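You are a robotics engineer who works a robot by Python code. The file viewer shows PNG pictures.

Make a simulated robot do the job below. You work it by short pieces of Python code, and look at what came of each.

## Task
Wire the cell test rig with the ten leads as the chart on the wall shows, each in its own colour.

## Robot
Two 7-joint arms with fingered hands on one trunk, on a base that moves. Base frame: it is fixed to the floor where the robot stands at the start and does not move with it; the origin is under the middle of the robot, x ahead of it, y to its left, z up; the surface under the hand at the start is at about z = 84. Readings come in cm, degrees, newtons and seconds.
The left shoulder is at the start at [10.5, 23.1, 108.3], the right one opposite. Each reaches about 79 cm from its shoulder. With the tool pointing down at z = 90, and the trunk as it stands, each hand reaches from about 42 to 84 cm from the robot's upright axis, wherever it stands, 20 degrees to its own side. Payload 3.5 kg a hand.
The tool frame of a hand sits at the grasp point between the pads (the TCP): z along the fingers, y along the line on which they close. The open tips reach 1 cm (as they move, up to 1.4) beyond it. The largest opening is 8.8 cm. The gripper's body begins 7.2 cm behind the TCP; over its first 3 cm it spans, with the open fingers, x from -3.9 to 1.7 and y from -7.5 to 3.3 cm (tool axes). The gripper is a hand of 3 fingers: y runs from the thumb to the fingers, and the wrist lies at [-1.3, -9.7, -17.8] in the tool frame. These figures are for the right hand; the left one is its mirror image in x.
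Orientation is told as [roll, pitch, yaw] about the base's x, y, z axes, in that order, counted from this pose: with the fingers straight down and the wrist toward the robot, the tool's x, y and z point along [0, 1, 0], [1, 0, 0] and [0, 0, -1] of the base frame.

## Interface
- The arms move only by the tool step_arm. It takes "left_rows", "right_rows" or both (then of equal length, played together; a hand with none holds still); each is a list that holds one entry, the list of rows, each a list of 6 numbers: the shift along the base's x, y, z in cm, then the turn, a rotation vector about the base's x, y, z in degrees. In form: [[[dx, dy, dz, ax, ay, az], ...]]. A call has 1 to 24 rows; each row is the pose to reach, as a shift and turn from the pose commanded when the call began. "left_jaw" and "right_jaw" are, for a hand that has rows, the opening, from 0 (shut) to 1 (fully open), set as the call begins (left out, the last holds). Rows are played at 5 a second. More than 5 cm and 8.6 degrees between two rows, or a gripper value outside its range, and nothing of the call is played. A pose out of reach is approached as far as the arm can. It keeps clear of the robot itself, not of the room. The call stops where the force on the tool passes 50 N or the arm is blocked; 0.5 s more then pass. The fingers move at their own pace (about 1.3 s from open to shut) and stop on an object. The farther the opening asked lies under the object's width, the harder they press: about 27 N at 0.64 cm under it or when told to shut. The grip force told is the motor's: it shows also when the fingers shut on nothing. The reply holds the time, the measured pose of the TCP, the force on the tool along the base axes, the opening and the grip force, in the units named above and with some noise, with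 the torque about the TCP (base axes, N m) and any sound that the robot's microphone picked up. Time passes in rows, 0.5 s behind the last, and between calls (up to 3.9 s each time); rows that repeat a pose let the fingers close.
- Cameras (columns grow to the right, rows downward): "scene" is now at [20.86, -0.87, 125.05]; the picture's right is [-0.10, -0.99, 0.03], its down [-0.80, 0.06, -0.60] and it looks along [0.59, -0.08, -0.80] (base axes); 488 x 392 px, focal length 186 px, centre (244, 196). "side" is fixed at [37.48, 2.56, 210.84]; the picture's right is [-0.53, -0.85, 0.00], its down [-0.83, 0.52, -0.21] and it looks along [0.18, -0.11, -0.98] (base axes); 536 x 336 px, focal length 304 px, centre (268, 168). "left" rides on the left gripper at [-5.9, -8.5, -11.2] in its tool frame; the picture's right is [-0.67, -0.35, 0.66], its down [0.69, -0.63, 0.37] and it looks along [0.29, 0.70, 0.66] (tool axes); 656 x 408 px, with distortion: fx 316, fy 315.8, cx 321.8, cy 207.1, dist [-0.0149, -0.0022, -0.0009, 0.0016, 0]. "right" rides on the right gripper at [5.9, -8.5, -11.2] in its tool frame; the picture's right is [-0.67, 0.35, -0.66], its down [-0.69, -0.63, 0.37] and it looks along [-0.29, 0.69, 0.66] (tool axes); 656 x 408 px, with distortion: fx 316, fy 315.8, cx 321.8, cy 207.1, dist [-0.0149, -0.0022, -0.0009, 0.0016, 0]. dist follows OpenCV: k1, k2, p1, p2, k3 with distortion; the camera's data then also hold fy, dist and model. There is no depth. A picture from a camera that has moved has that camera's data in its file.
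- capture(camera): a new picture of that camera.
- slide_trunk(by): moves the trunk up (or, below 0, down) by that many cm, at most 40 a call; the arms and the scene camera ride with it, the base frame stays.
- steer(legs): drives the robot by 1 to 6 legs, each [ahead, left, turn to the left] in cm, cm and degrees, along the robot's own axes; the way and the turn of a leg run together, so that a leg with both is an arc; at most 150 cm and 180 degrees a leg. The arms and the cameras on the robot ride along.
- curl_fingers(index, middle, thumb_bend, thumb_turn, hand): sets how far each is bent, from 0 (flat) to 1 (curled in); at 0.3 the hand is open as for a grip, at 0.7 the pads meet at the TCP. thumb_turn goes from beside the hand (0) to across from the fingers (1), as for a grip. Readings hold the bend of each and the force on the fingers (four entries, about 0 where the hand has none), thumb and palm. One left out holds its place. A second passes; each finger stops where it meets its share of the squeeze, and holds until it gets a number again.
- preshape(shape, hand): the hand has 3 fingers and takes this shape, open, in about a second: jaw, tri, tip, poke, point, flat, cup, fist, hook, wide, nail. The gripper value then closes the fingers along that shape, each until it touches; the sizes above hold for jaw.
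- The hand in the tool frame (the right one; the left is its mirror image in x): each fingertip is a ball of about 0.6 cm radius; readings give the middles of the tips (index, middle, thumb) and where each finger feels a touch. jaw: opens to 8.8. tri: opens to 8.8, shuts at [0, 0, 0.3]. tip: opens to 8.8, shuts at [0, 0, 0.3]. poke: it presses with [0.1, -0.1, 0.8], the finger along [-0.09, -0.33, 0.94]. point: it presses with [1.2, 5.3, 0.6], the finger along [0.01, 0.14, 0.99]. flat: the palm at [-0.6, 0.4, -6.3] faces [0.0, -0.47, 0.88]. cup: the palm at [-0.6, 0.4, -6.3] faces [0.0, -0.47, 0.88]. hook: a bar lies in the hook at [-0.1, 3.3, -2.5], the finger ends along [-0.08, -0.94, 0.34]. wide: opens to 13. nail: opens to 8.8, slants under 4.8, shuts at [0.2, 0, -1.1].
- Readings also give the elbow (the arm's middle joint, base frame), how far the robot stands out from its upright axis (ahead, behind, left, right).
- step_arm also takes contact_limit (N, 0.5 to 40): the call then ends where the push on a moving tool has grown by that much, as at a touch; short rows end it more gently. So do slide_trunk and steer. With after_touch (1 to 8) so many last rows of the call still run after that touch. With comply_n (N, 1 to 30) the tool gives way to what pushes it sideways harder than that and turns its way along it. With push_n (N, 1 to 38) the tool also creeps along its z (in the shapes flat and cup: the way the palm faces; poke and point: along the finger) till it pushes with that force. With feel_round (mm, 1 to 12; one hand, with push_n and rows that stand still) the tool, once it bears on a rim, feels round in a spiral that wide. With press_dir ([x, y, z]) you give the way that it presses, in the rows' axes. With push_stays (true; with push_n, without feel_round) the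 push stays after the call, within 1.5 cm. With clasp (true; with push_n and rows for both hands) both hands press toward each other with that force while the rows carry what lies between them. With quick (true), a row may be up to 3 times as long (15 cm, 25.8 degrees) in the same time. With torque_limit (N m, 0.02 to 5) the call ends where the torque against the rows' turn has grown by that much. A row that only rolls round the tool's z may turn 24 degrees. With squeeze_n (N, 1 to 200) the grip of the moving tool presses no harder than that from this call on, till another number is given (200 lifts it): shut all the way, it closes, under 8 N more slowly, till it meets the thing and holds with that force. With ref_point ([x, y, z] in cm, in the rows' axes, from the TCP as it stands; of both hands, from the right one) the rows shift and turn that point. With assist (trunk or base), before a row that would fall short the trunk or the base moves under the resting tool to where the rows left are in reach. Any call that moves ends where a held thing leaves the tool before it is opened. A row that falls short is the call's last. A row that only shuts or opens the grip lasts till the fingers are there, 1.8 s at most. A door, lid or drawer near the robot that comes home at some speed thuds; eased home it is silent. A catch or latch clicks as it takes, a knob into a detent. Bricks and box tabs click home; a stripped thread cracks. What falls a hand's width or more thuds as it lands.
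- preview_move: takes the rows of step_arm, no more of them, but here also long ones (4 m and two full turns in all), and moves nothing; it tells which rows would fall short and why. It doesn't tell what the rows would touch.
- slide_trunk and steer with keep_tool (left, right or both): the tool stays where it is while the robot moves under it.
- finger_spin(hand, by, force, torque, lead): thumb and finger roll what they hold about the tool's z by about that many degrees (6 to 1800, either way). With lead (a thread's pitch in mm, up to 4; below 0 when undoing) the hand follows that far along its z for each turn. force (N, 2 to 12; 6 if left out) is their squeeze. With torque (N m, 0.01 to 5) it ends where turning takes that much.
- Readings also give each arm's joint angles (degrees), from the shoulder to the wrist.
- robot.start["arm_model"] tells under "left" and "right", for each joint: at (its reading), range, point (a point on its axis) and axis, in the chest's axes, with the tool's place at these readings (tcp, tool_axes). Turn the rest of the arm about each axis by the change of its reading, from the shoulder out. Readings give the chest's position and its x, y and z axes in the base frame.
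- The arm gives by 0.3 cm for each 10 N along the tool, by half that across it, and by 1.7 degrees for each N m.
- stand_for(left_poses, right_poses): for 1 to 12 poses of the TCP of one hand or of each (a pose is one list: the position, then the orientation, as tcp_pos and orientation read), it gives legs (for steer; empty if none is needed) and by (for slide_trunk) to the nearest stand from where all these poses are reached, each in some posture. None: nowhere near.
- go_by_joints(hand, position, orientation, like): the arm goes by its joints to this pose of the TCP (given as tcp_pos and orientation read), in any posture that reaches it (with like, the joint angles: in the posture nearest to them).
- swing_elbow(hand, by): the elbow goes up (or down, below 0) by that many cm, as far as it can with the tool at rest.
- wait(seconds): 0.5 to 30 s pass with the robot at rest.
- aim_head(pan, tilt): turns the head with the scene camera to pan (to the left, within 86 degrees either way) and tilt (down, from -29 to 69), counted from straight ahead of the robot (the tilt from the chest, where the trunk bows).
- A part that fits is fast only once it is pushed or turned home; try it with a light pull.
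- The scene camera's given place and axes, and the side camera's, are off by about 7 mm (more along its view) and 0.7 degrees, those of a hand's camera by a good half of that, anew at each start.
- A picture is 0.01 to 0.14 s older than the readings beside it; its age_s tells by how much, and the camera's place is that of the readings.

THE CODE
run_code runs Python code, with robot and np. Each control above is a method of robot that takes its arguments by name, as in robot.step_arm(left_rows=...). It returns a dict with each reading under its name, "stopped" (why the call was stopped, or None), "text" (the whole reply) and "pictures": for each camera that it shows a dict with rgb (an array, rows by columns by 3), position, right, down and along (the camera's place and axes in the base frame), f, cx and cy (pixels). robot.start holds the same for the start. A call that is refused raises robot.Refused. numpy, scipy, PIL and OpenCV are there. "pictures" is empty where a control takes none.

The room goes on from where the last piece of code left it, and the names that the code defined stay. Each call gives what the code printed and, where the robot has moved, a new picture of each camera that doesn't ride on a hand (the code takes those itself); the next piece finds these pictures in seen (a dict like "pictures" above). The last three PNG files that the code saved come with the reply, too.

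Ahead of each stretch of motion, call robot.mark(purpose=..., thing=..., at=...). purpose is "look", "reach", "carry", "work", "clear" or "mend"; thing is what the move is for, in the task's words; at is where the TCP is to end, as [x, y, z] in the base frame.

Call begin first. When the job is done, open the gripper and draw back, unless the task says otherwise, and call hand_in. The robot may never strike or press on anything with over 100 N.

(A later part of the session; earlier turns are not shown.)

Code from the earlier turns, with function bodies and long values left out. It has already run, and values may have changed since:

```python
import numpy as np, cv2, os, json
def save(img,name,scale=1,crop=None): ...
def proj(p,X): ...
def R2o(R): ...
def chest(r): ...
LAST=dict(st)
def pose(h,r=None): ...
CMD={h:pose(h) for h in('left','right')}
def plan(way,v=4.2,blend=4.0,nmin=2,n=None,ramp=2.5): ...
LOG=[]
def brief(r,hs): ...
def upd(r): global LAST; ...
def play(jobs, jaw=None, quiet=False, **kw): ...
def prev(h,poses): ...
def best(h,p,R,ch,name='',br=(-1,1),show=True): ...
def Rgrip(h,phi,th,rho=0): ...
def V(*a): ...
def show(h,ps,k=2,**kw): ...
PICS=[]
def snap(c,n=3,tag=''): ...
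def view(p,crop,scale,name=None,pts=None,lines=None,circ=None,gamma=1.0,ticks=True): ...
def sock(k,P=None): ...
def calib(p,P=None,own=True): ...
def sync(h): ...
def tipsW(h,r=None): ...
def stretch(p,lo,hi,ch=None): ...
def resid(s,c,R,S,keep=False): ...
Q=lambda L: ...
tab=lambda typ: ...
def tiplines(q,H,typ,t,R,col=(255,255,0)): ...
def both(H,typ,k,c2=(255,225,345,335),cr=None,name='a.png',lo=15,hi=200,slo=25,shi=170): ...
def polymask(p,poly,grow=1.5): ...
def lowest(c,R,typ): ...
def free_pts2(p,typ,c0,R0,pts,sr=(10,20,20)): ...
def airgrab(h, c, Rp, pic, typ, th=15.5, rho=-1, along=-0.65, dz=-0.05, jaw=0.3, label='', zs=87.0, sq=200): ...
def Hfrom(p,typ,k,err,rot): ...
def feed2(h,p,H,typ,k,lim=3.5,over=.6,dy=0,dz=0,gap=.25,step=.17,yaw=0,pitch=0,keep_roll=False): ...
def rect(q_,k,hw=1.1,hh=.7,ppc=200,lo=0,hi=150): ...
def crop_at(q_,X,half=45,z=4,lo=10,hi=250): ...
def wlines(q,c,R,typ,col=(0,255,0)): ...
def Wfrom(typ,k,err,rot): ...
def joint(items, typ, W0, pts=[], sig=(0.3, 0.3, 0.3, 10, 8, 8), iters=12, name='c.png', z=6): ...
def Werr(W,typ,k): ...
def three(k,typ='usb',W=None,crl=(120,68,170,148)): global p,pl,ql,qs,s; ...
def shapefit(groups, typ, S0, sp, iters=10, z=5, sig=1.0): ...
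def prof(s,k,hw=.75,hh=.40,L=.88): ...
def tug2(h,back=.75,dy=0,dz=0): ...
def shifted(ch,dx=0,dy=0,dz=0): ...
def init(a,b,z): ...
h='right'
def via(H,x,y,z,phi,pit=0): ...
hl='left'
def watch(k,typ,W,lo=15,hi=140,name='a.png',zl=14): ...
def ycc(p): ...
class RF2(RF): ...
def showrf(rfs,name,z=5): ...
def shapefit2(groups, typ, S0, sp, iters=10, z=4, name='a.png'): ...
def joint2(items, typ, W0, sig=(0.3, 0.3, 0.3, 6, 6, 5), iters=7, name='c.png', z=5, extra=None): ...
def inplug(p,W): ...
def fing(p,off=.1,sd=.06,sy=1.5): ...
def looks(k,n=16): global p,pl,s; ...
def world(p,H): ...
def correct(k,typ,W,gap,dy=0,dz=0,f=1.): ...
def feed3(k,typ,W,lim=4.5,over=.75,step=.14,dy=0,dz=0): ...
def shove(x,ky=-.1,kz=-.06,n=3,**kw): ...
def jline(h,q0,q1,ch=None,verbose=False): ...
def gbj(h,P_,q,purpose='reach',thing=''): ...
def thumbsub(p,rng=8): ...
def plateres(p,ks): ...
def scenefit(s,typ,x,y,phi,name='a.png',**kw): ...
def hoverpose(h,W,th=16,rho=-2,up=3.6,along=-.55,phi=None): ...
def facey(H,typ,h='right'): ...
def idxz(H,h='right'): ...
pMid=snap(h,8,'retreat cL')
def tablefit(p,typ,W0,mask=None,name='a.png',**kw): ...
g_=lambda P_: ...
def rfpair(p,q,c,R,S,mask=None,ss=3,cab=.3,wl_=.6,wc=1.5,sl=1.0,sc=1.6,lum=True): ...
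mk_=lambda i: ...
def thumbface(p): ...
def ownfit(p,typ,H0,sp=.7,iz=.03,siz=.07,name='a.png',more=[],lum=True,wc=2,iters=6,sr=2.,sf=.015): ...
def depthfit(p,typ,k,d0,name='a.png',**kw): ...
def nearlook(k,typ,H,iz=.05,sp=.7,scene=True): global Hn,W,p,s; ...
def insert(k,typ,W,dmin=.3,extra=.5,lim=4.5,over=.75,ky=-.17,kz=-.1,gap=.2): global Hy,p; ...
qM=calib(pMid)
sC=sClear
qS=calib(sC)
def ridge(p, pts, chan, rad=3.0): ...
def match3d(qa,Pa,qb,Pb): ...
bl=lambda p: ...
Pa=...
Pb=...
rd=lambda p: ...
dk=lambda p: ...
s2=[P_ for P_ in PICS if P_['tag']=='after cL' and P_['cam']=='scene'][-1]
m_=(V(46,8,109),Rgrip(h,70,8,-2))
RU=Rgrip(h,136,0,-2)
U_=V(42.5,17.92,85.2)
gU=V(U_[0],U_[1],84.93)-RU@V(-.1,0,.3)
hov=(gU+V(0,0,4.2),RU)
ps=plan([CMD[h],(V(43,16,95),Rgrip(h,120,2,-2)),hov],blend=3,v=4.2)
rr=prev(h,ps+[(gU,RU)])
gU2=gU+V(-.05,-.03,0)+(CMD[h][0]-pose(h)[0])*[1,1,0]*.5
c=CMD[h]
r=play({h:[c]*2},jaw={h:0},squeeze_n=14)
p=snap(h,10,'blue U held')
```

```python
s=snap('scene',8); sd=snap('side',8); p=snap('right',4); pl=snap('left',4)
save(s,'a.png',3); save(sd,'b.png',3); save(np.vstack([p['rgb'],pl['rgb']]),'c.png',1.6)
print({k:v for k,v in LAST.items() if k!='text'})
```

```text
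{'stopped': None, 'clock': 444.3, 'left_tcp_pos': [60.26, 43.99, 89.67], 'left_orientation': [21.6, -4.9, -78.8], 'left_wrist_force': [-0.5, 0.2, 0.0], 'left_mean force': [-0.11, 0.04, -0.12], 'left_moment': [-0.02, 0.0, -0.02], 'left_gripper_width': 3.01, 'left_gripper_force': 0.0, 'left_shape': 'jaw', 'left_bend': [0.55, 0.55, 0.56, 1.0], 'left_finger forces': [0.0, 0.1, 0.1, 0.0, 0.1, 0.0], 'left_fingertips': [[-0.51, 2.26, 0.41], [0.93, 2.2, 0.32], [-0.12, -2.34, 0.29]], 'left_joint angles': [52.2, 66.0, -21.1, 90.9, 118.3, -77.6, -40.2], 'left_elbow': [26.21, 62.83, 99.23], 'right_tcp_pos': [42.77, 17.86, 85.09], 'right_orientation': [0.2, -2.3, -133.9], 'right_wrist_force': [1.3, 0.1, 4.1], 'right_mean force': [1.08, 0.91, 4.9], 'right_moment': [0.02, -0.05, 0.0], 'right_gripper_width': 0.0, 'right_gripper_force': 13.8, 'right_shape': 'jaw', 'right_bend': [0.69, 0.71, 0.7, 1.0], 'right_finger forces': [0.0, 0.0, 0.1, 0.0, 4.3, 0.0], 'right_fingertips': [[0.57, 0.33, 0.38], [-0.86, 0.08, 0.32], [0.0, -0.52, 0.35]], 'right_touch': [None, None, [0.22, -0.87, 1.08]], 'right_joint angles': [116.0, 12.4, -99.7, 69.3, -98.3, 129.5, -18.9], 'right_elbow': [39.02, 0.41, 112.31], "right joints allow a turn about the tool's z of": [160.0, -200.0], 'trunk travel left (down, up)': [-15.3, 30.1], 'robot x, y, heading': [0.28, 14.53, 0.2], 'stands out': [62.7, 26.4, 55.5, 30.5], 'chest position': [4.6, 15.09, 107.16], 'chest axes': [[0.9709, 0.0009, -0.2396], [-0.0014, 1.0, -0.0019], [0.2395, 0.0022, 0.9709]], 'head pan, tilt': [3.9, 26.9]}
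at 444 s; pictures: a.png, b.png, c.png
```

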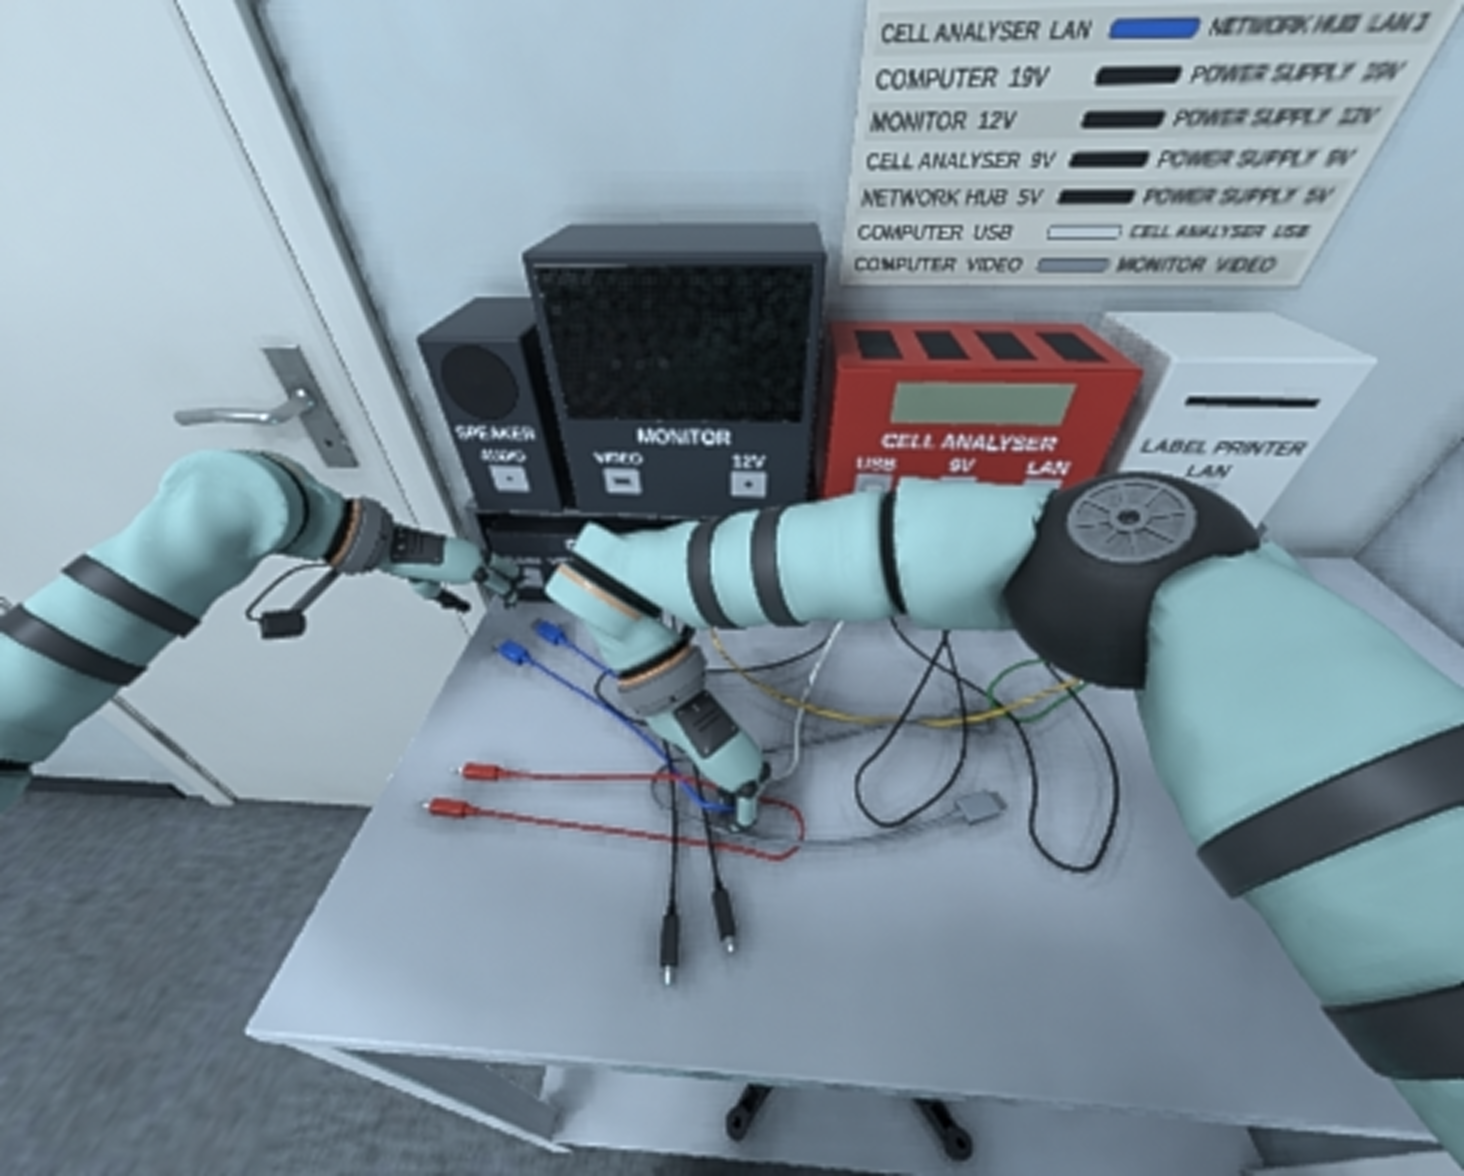

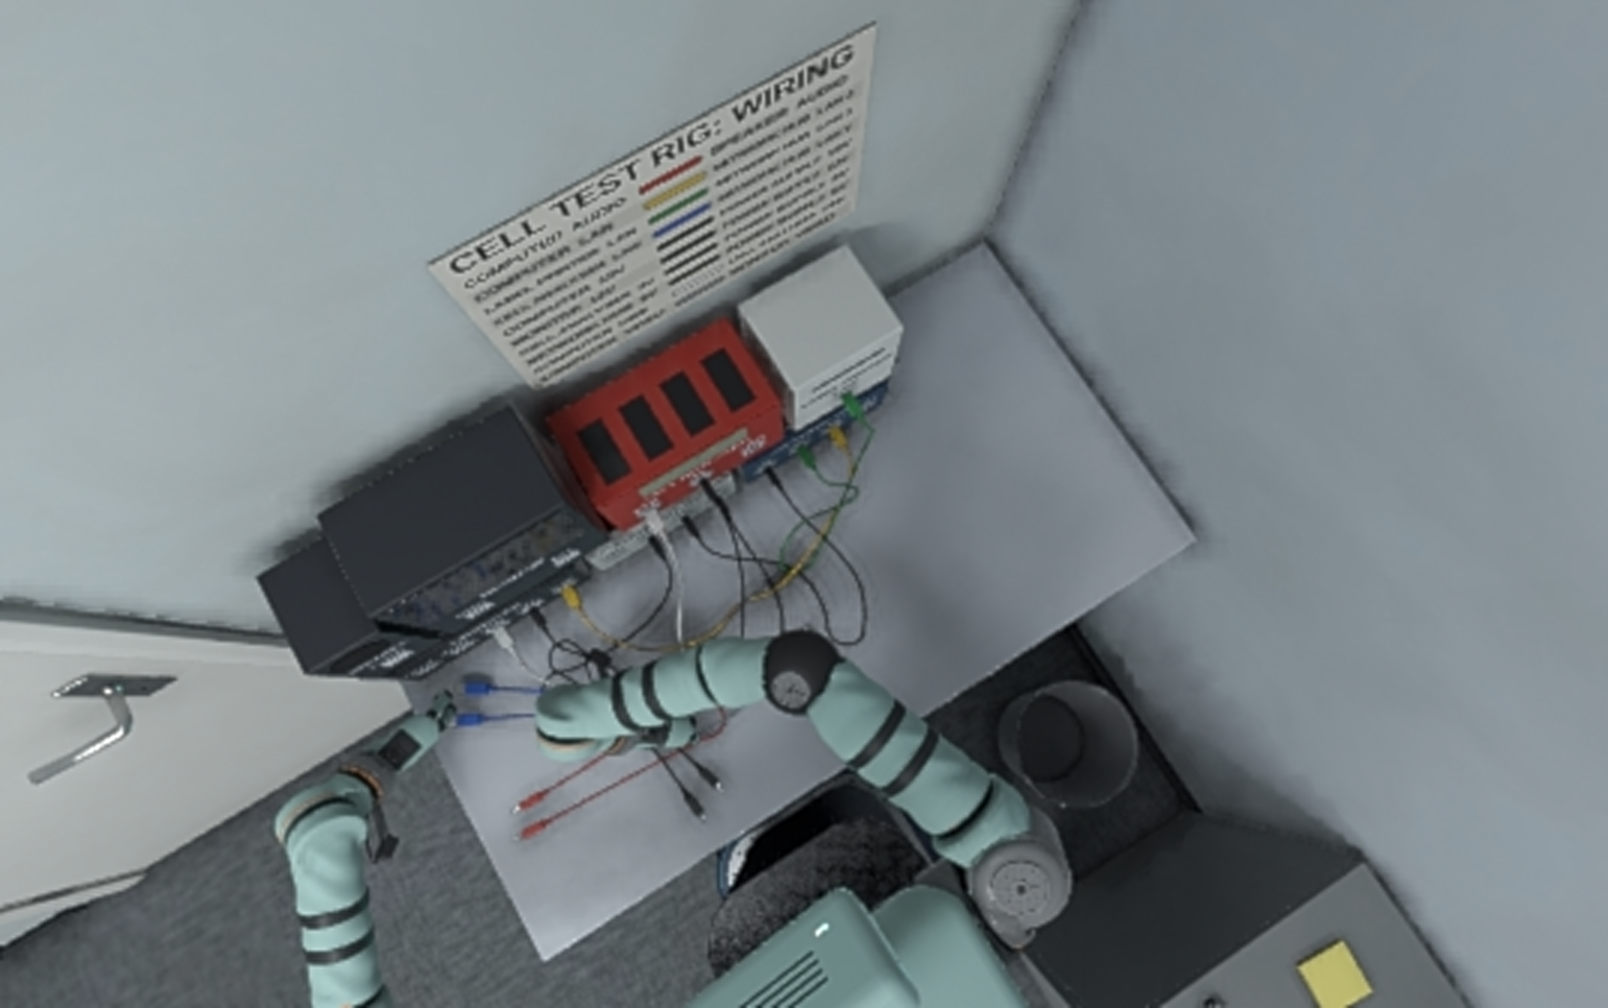

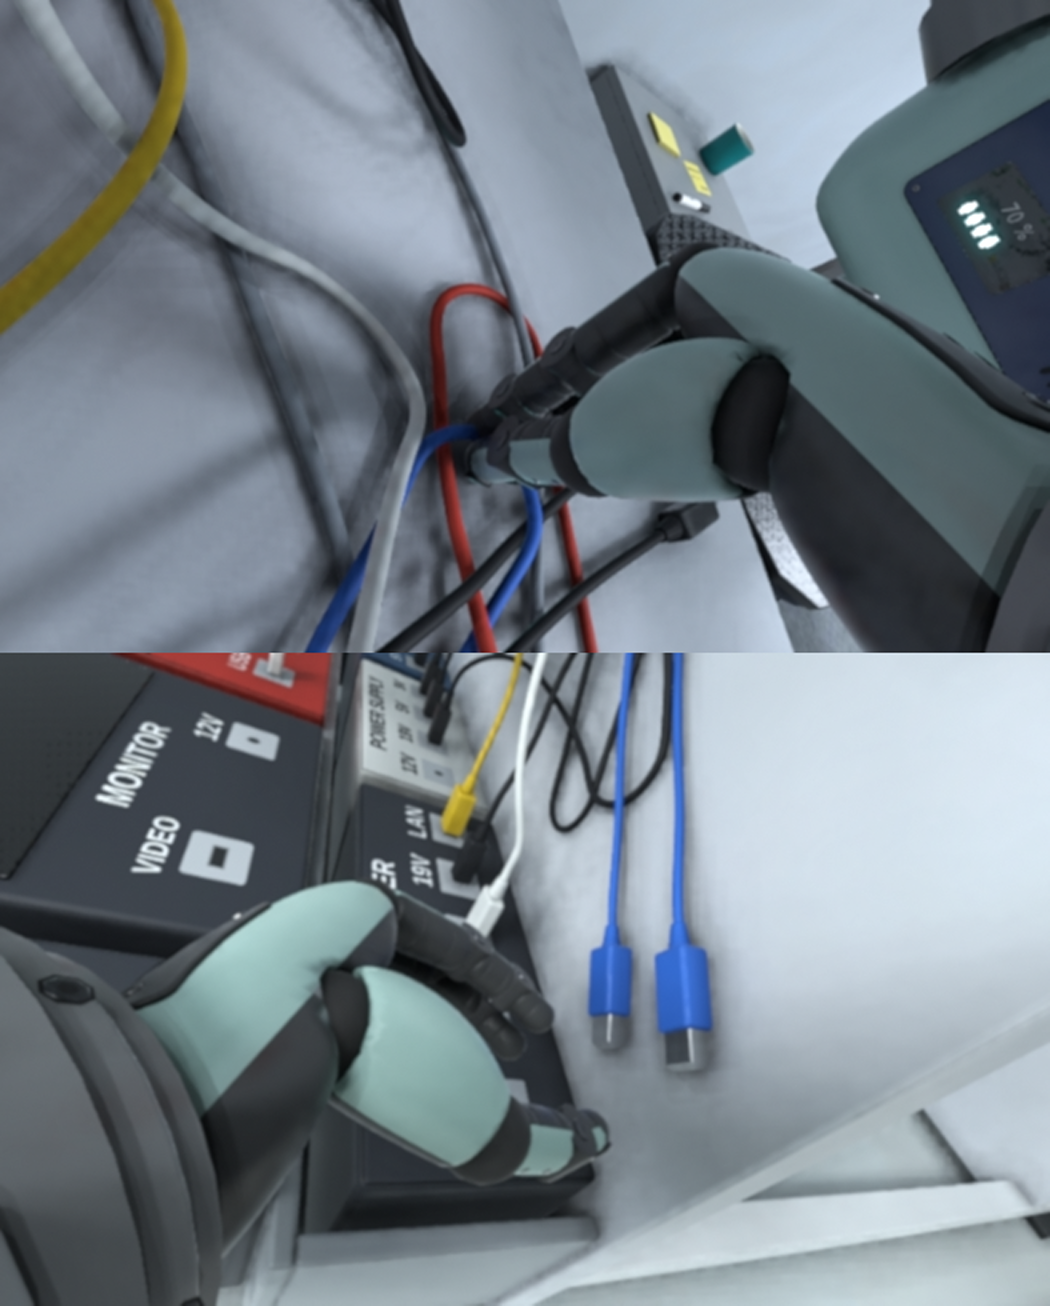

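```python
h='right'
c=CMD[h]; RU=Rgrip(h,136,0,-2)
way=[c,(V(42.3,17.3,88),RU),(V(41,14.5,97),RU)]
ps=plan(way,v=2.2,blend=2); show(h,ps,k=3)
robot.mark(purpose='carry',thing='blue lead',at=[41,14.5,97])
r=play({h:ps},jaw={h:0},squeeze_n=30)
s=snap('scene',6); p=snap('right',4); pl=snap('left',4)
save(s,'a.png',4,crop=(100,140,400,370)); save(np.vstack([p['rgb'],pl['rgb']]),'c.png',1.6)
```

```text
[42.2 17.1 88.6] [ 124.   14. -106.   72.  -86.  125.  -19.] 0.0 el [ 38.   1. 117.] wr [ 48.  25. 106.]
[41.5 15.5 93.9] [ 131.   20. -106.   79.  -84.  128.  -21.] 0.0 el [ 37.  -1. 121.] wr [ 48.  24. 111.]
[41.  14.5 97. ] [ 134.   23. -106.   81.  -84.  131.  -23.] 0.0 el [ 36.  -2. 123.] wr [ 47.  23. 114.]
9 rows; max step 1.91 0.0 0.0
right tcp [41.08, 14.59, 96.82] [0.1, -2.4, -133.9] F [0.5, 0.1, -1.5] M [-0.01, 0.0, 0.02] w 0.0 g 26.9 ff [0.0, 0.0, 0.0, 0.1, 0.0, 0.0]
   q [128.6, 24.9, -96.7, 81.7, -95.0, 139.6, -23.0] elbow [37.82, -3.73, 120.84] tips [[0.59, 0.43, 0.4], [-0.91, 0.08, 0.39], [-0.1, -0.21, 0.3]]
   stopped: None | clock: 446.7 | right joints allow a turn about the tool's z of: [150.0, -200.0]
at 447 s; pictures: scene, side, a.png, c.png
```

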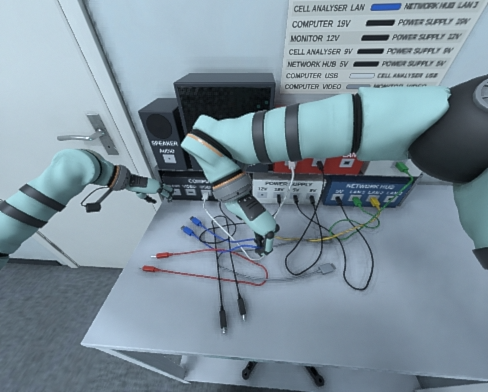

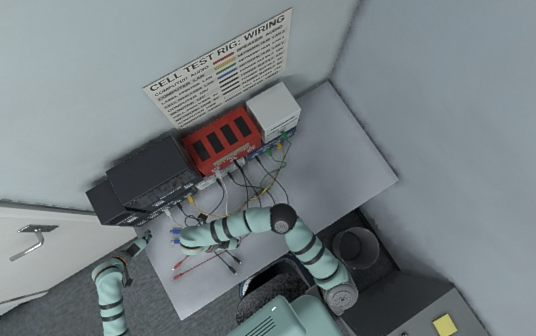

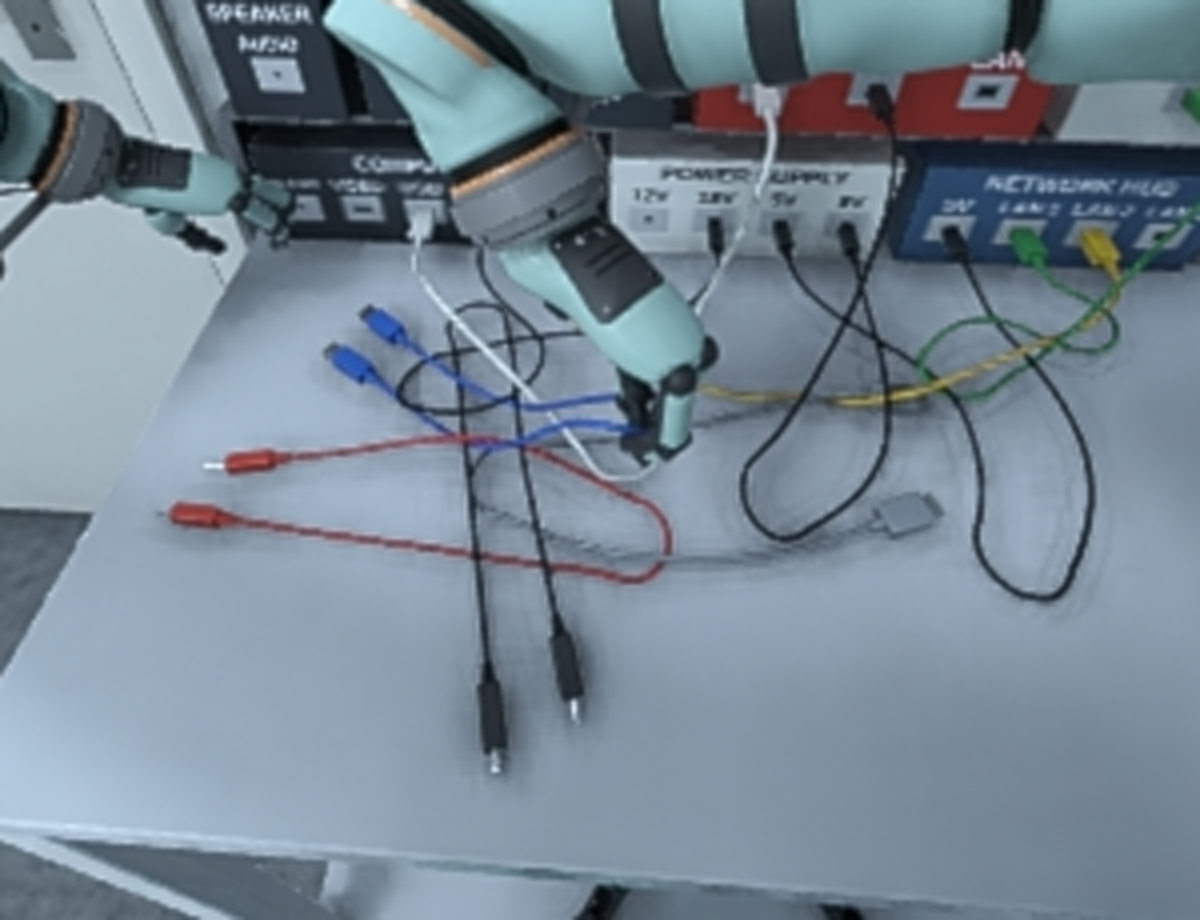

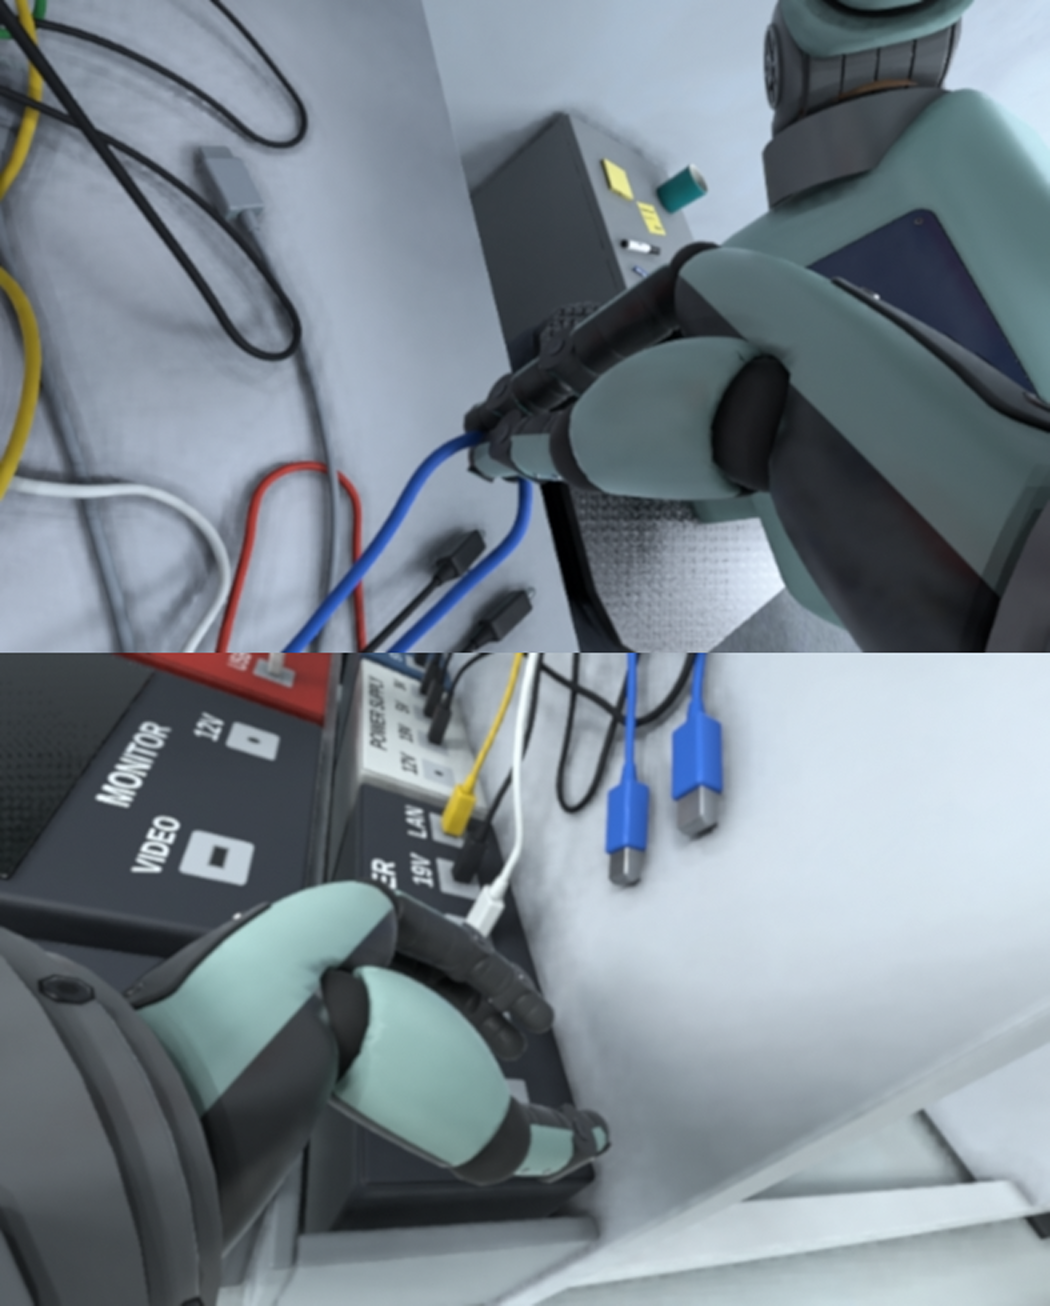

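```python
ch=chest(LAST)
for P,ph,th in [((41,12,107),136,0),((41,12,107),125,10),((40,8,116),125,0),((40,8,116),115,15),((40,8,116),115,30),((38,-10,116),105,0),((38,-10,116),105,20),((42,-25,114),100,10),((40,-30,100),100,0),((31,-35,86),100,0),((31,-35,86),90,0),((33,-35,86),90,-10)]:
    best(h,V(*P),Rgrip(h,ph,th,-2),ch,name=str((P,ph,th)),br=(1,))
```

```text
((41, 12, 107), 136, 0) r | m19 [151, 27, -117, 78, -82, 145, -45] el[31, -3, 130] J7 -58..-44
((41, 12, 107), 125, 10) r | m22 [148, 31, -118, 77, -69, 141, -39] el[32, -5, 129] J7 -56..-33
((40, 8, 116), 125, 0) r | none
((40, 8, 116), 115, 15) r | m0 [161, 36, -135, 74, -73, 164, -62] el[27, -7, 134] J7 -62..-57
((40, 8, 116), 115, 30) r | m9 [148, 48, -115, 76, -67, 155, -47] el[31, -14, 130] J7 -70..-33
((38, -10, 116), 105, 0) r | none
((38, -10, 116), 105, 20) r | none
((42, -25, 114), 100, 10) r | none
((40, -30, 100), 100, 0) r | m7 [146, 88, -140, 92, -121, 153, -58] el[22, -32, 123] J7 -62..-55
((31, -35, 86), 100, 0) r | m35 [103, 107, -111, 109, -121, 129, -39] el[15, -37, 116] J7 -57..-36
((31, -35, 86), 90, 0) r | m36 [102, 107, -111, 106, -115, 128, -33] el[15, -37, 115] J7 -48..-30
((33, -35, 86), 90, -10) r | m35 [103, 102, -111, 106, -121, 129, -24] el[18, -37, 115] J7 -42..-20
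at 447 s; pictures: none, as the robot has not moved
```

```python
chs=[(l['clock'],l['chest position'],l['chest axes'][0],l['robot x, y, heading']) for l in LOG if 'chest position' in l]
mx=max(chs,key=lambda c:c[1][2]); print(mx)
for k_ in ['h3','anL']:
    best(h,sock(k_)+V(-2.4,0,.2),Rgrip(h,0,16,-2),ch,name=k_)
best(h,V(54,-28,85.2),Rgrip(h,0,16,-2),ch,name='pick')
```

```text
(427.9, [1.01, 15.03, 116.7], [0.9925, 0.0013, -0.1225], [0.28, 14.53, 0.2])
h3 r | m38 [69, 52, -4, 40, 124, -123, -60] el[34, -27, 100] J7 -102..-51 | m39 [90, 68, -87, 41, -58, 92, 40] el[33, -29, 109] J7 -15..42
anL r | m38 [77, 45, -9, 67, 126, -124, -23] el[37, -23, 102] J7 -86..-4 | m67 [100, 68, -72, 69, -74, 83, 81] el[33, -28, 114] J7 55..82
pick r | m30 [39, 60, 5, 74, 134, -118, -52] el[23, -33, 94] J7 -113..-51 | m70 [43, 77, -21, 74, -91, 94, 55] el[22, -36, 101] J7 29..55
at 447 s; pictures: none, as the robot has not moved
```

```python
c=CMD[h]
ps=plan([c,(V(41,12,106),Rgrip(h,128,10,-2))],v=2.2,blend=2); show(h,ps,k=3)
robot.mark(purpose='carry',thing='blue lead',at=[41,12,106])
r=play({h:ps})
s=snap('scene',6); p=snap('right',4); pl=snap('left',4); sd=snap('side',6)
save(s,'a.png',4,crop=(100,140,400,370)); save(sd,'b.png',7,crop=(140,160,310,310)); save(np.vstack([p['rgb'],pl['rgb']]),'c.png',1.3)
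```

```text
[41.  14.4 97.5] [ 134.   24. -105.   81.  -85.  133.  -24.] 0.0 el [ 37.  -3. 123.] wr [ 47.  22. 115.]
[ 41.   13.  102.5] [ 138.   30. -105.   80.  -81.  139.  -31.] 0.0 el [ 35.  -5. 126.] wr [ 49.  19. 120.]
[ 41.  12. 106.] [ 141.   34. -106.   78.  -81.  146.  -36.] 0.0 el [ 35.  -7. 127.] wr [ 50.  17. 123.]
7 rows; max step 2.01 2.8 2.8
right tcp [41.2, 11.98, 105.73] [-10.1, -2.5, -141.8] F [-0.5, -0.3, -1.4] M [0.01, 0.01, -0.01] w 0.0 g 27.4 ff [0.0, 0.0, 0.0, 0.0, 0.0, 0.1]
   q [135.3, 35.1, -97.9, 78.8, -89.4, 151.0, -34.7] elbow [35.95, -8.51, 124.88] tips [[0.59, 0.43, 0.4], [-0.91, 0.08, 0.39], [-0.1, -0.21, 0.3]]
   stopped: None | clock: 449.1 | right joints allow a turn about the tool's z of: [150.0, -200.0]
at 449 s; pictures: scene, side, a.png, b.png, c.png
```

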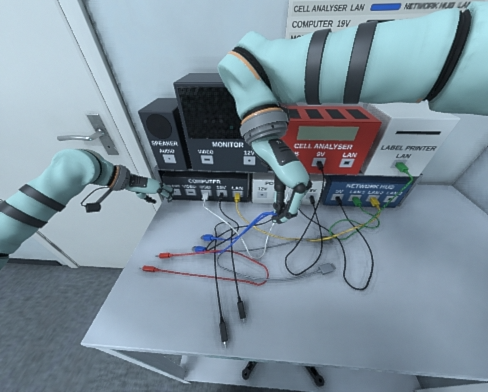

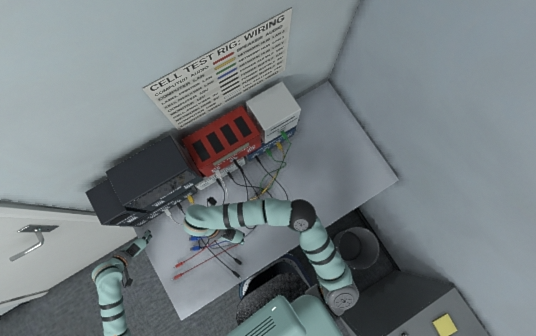

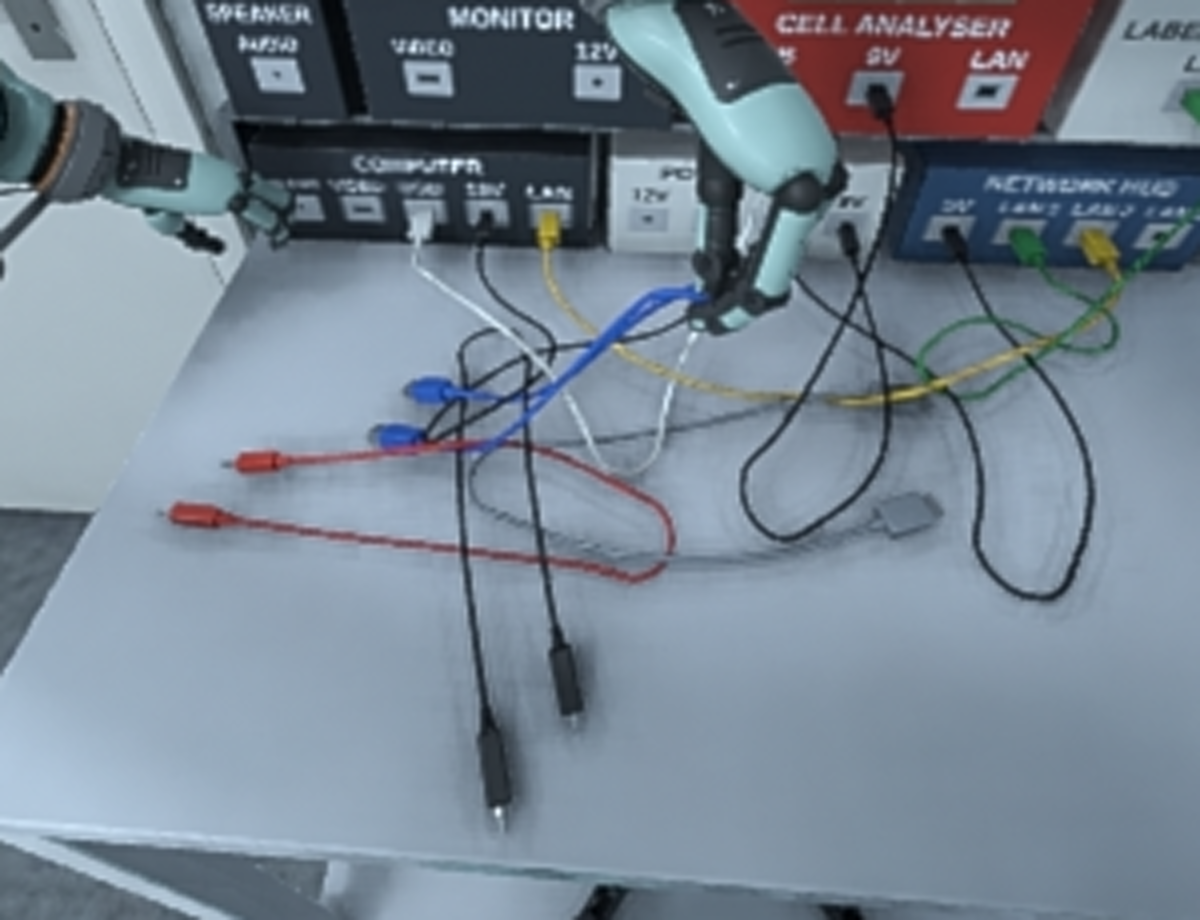

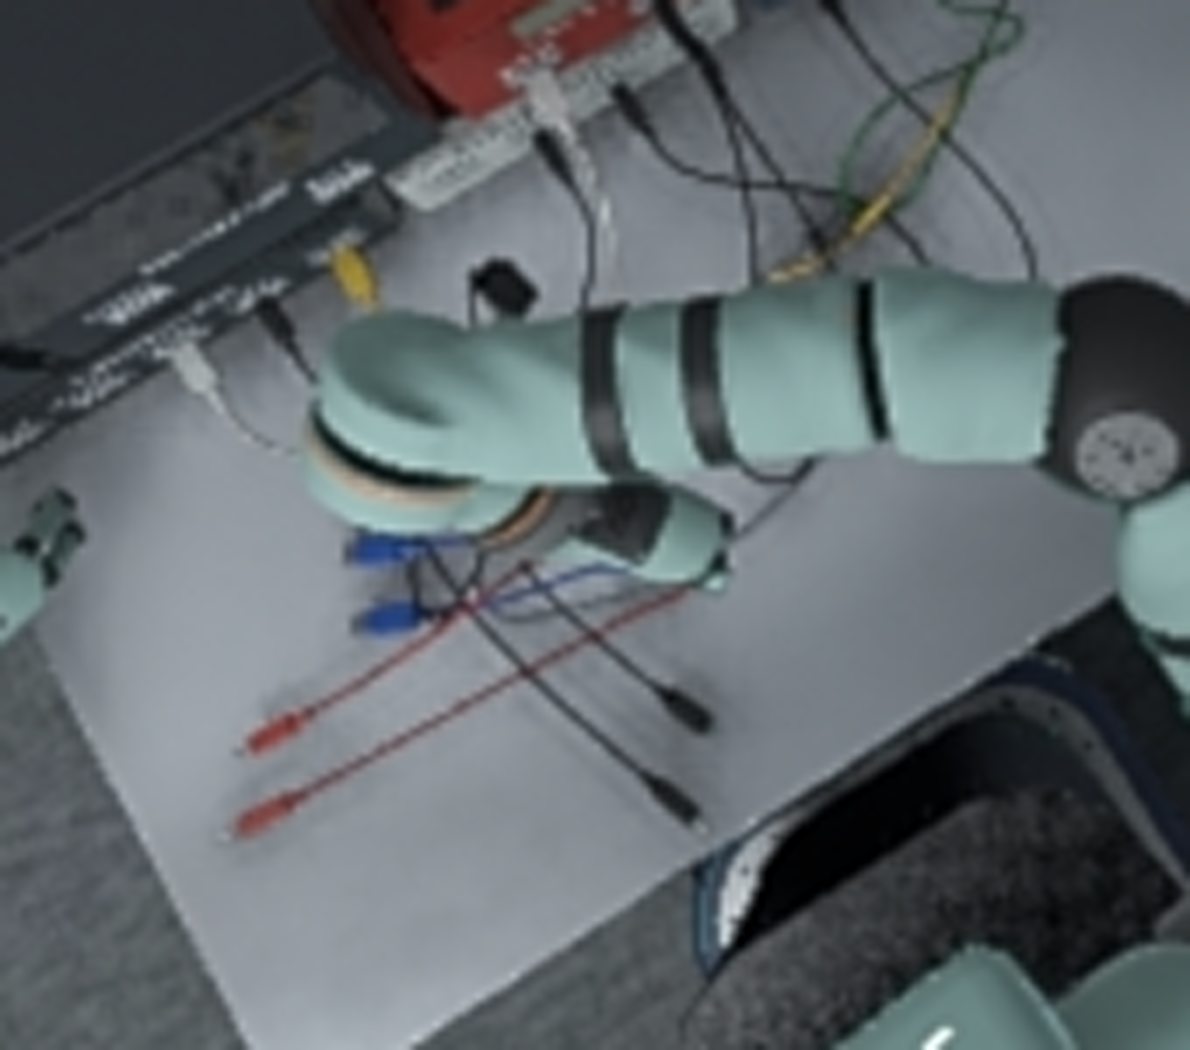

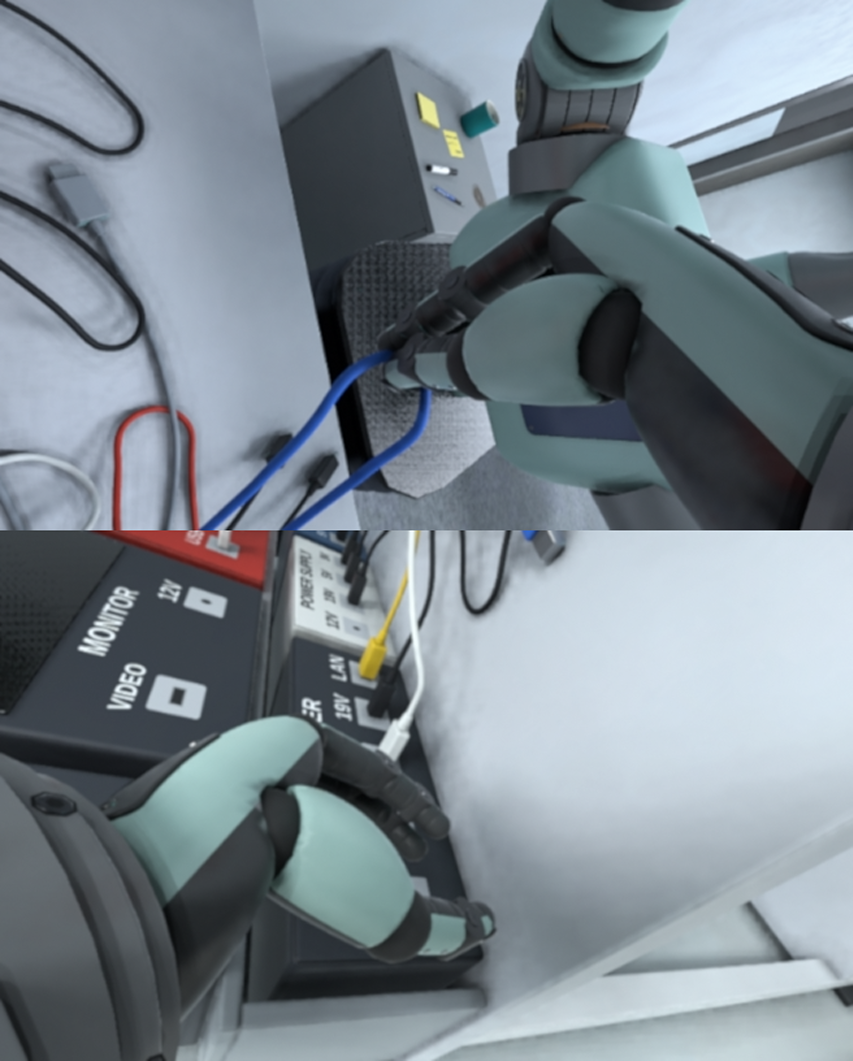

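```python
c=CMD[h]
ps=plan([c,(V(46,16,108),Rgrip(h,122,12,-2))],v=2.4,blend=2); show(h,ps,k=3)
robot.mark(purpose='carry',thing='blue lead',at=[46,16,118])
r=play({h:ps})
r=upd(robot.slide_trunk(by=10)); sync(h); sync(hl); brief(r,{h:0,hl:0}); print(r['chest position'],r['chest axes'])
s=snap('scene',6); p=snap('right',4); pl=snap('left',4); sd=snap('side',6)
save(s,'a.png',4,crop=(100,160,400,390)); save(sd,'b.png',7,crop=(140,160,310,310)); save(np.vstack([p['rgb'],pl['rgb']]),'c.png',1.3)
```

```text
[ 43.5  14.  107. ] [ 142.   27. -113.   65.  -83.  154.  -48.] 0.0 el [ 34.  -3. 127.] wr [ 53.  18. 124.]
[ 46.  16. 108.] [ 152.  -21. -146.   17. -129.  163. -171.] 44.3 el [ 25.  17. 118.] wr [ 56.  19. 125.]
6 rows; max step 1.9 1.81 1.81
right tcp [46.21, 16.03, 107.88] [-11.8, -0.4, -147.6] F [-0.3, -0.1, -0.1] M [0.0, 0.01, 0.0] w 0.0 g 26.8 ff [0.1, 0.0, 0.0, 0.1, 0.0, 0.0]
   q [148.4, 16.2, -134.3, 52.3, -74.5, 162.2, -67.7] elbow [32.19, 1.76, 127.04] tips [[0.59, 0.43, 0.4], [-0.91, 0.08, 0.39], [-0.1, -0.21, 0.3]]
   stopped: None | clock: 451.7 | right joints allow a turn about the tool's z of: [0.0, 0.0]
right tcp [46.2, 16.04, 107.87] [-11.8, -0.4, -147.6] F [0.0, 0.2, 0.4] M [0.01, -0.02, 0.04] w 0.0 g 27.1 ff [0.0, 0.1, 0.0, 0.0, 0.1, 0.1]
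   q [148.4, 16.2, -134.2, 52.3, -74.6, 162.2, -67.6] elbow [32.19, 1.76, 127.04] tips [[0.59, 0.43, 0.4], [-0.91, 0.08, 0.39], [-0.1, -0.21, 0.3]]
left tcp [60.27, 44.0, 89.67] [21.4, -4.9, -78.8] F [-0.2, -0.1, 0.1] M [-0.04, 0.0, -0.03] w 3.01 g 0.0 ff [0.0, 0.1, 0.0, 0.1, 0.0, 0.0]
   q [52.3, 66.3, -21.0, 91.1, 118.5, -77.7, -40.0] elbow [25.91, 62.96, 98.98] tips [[-0.51, 2.26, 0.41], [0.93, 2.2, 0.32], [-0.12, -2.34, 0.29]]
   stopped: None | clock: 452.1 | right hand out of reach, approached as far as the arm can: row 1
[4.62, 15.04, 106.93] [[0.9702, 0.0009, -0.2421], [-0.0014, 1.0, -0.0018], [0.2421, 0.0021, 0.9702]]
at 452 s; pictures: scene, side, a.png, b.png, c.png
```

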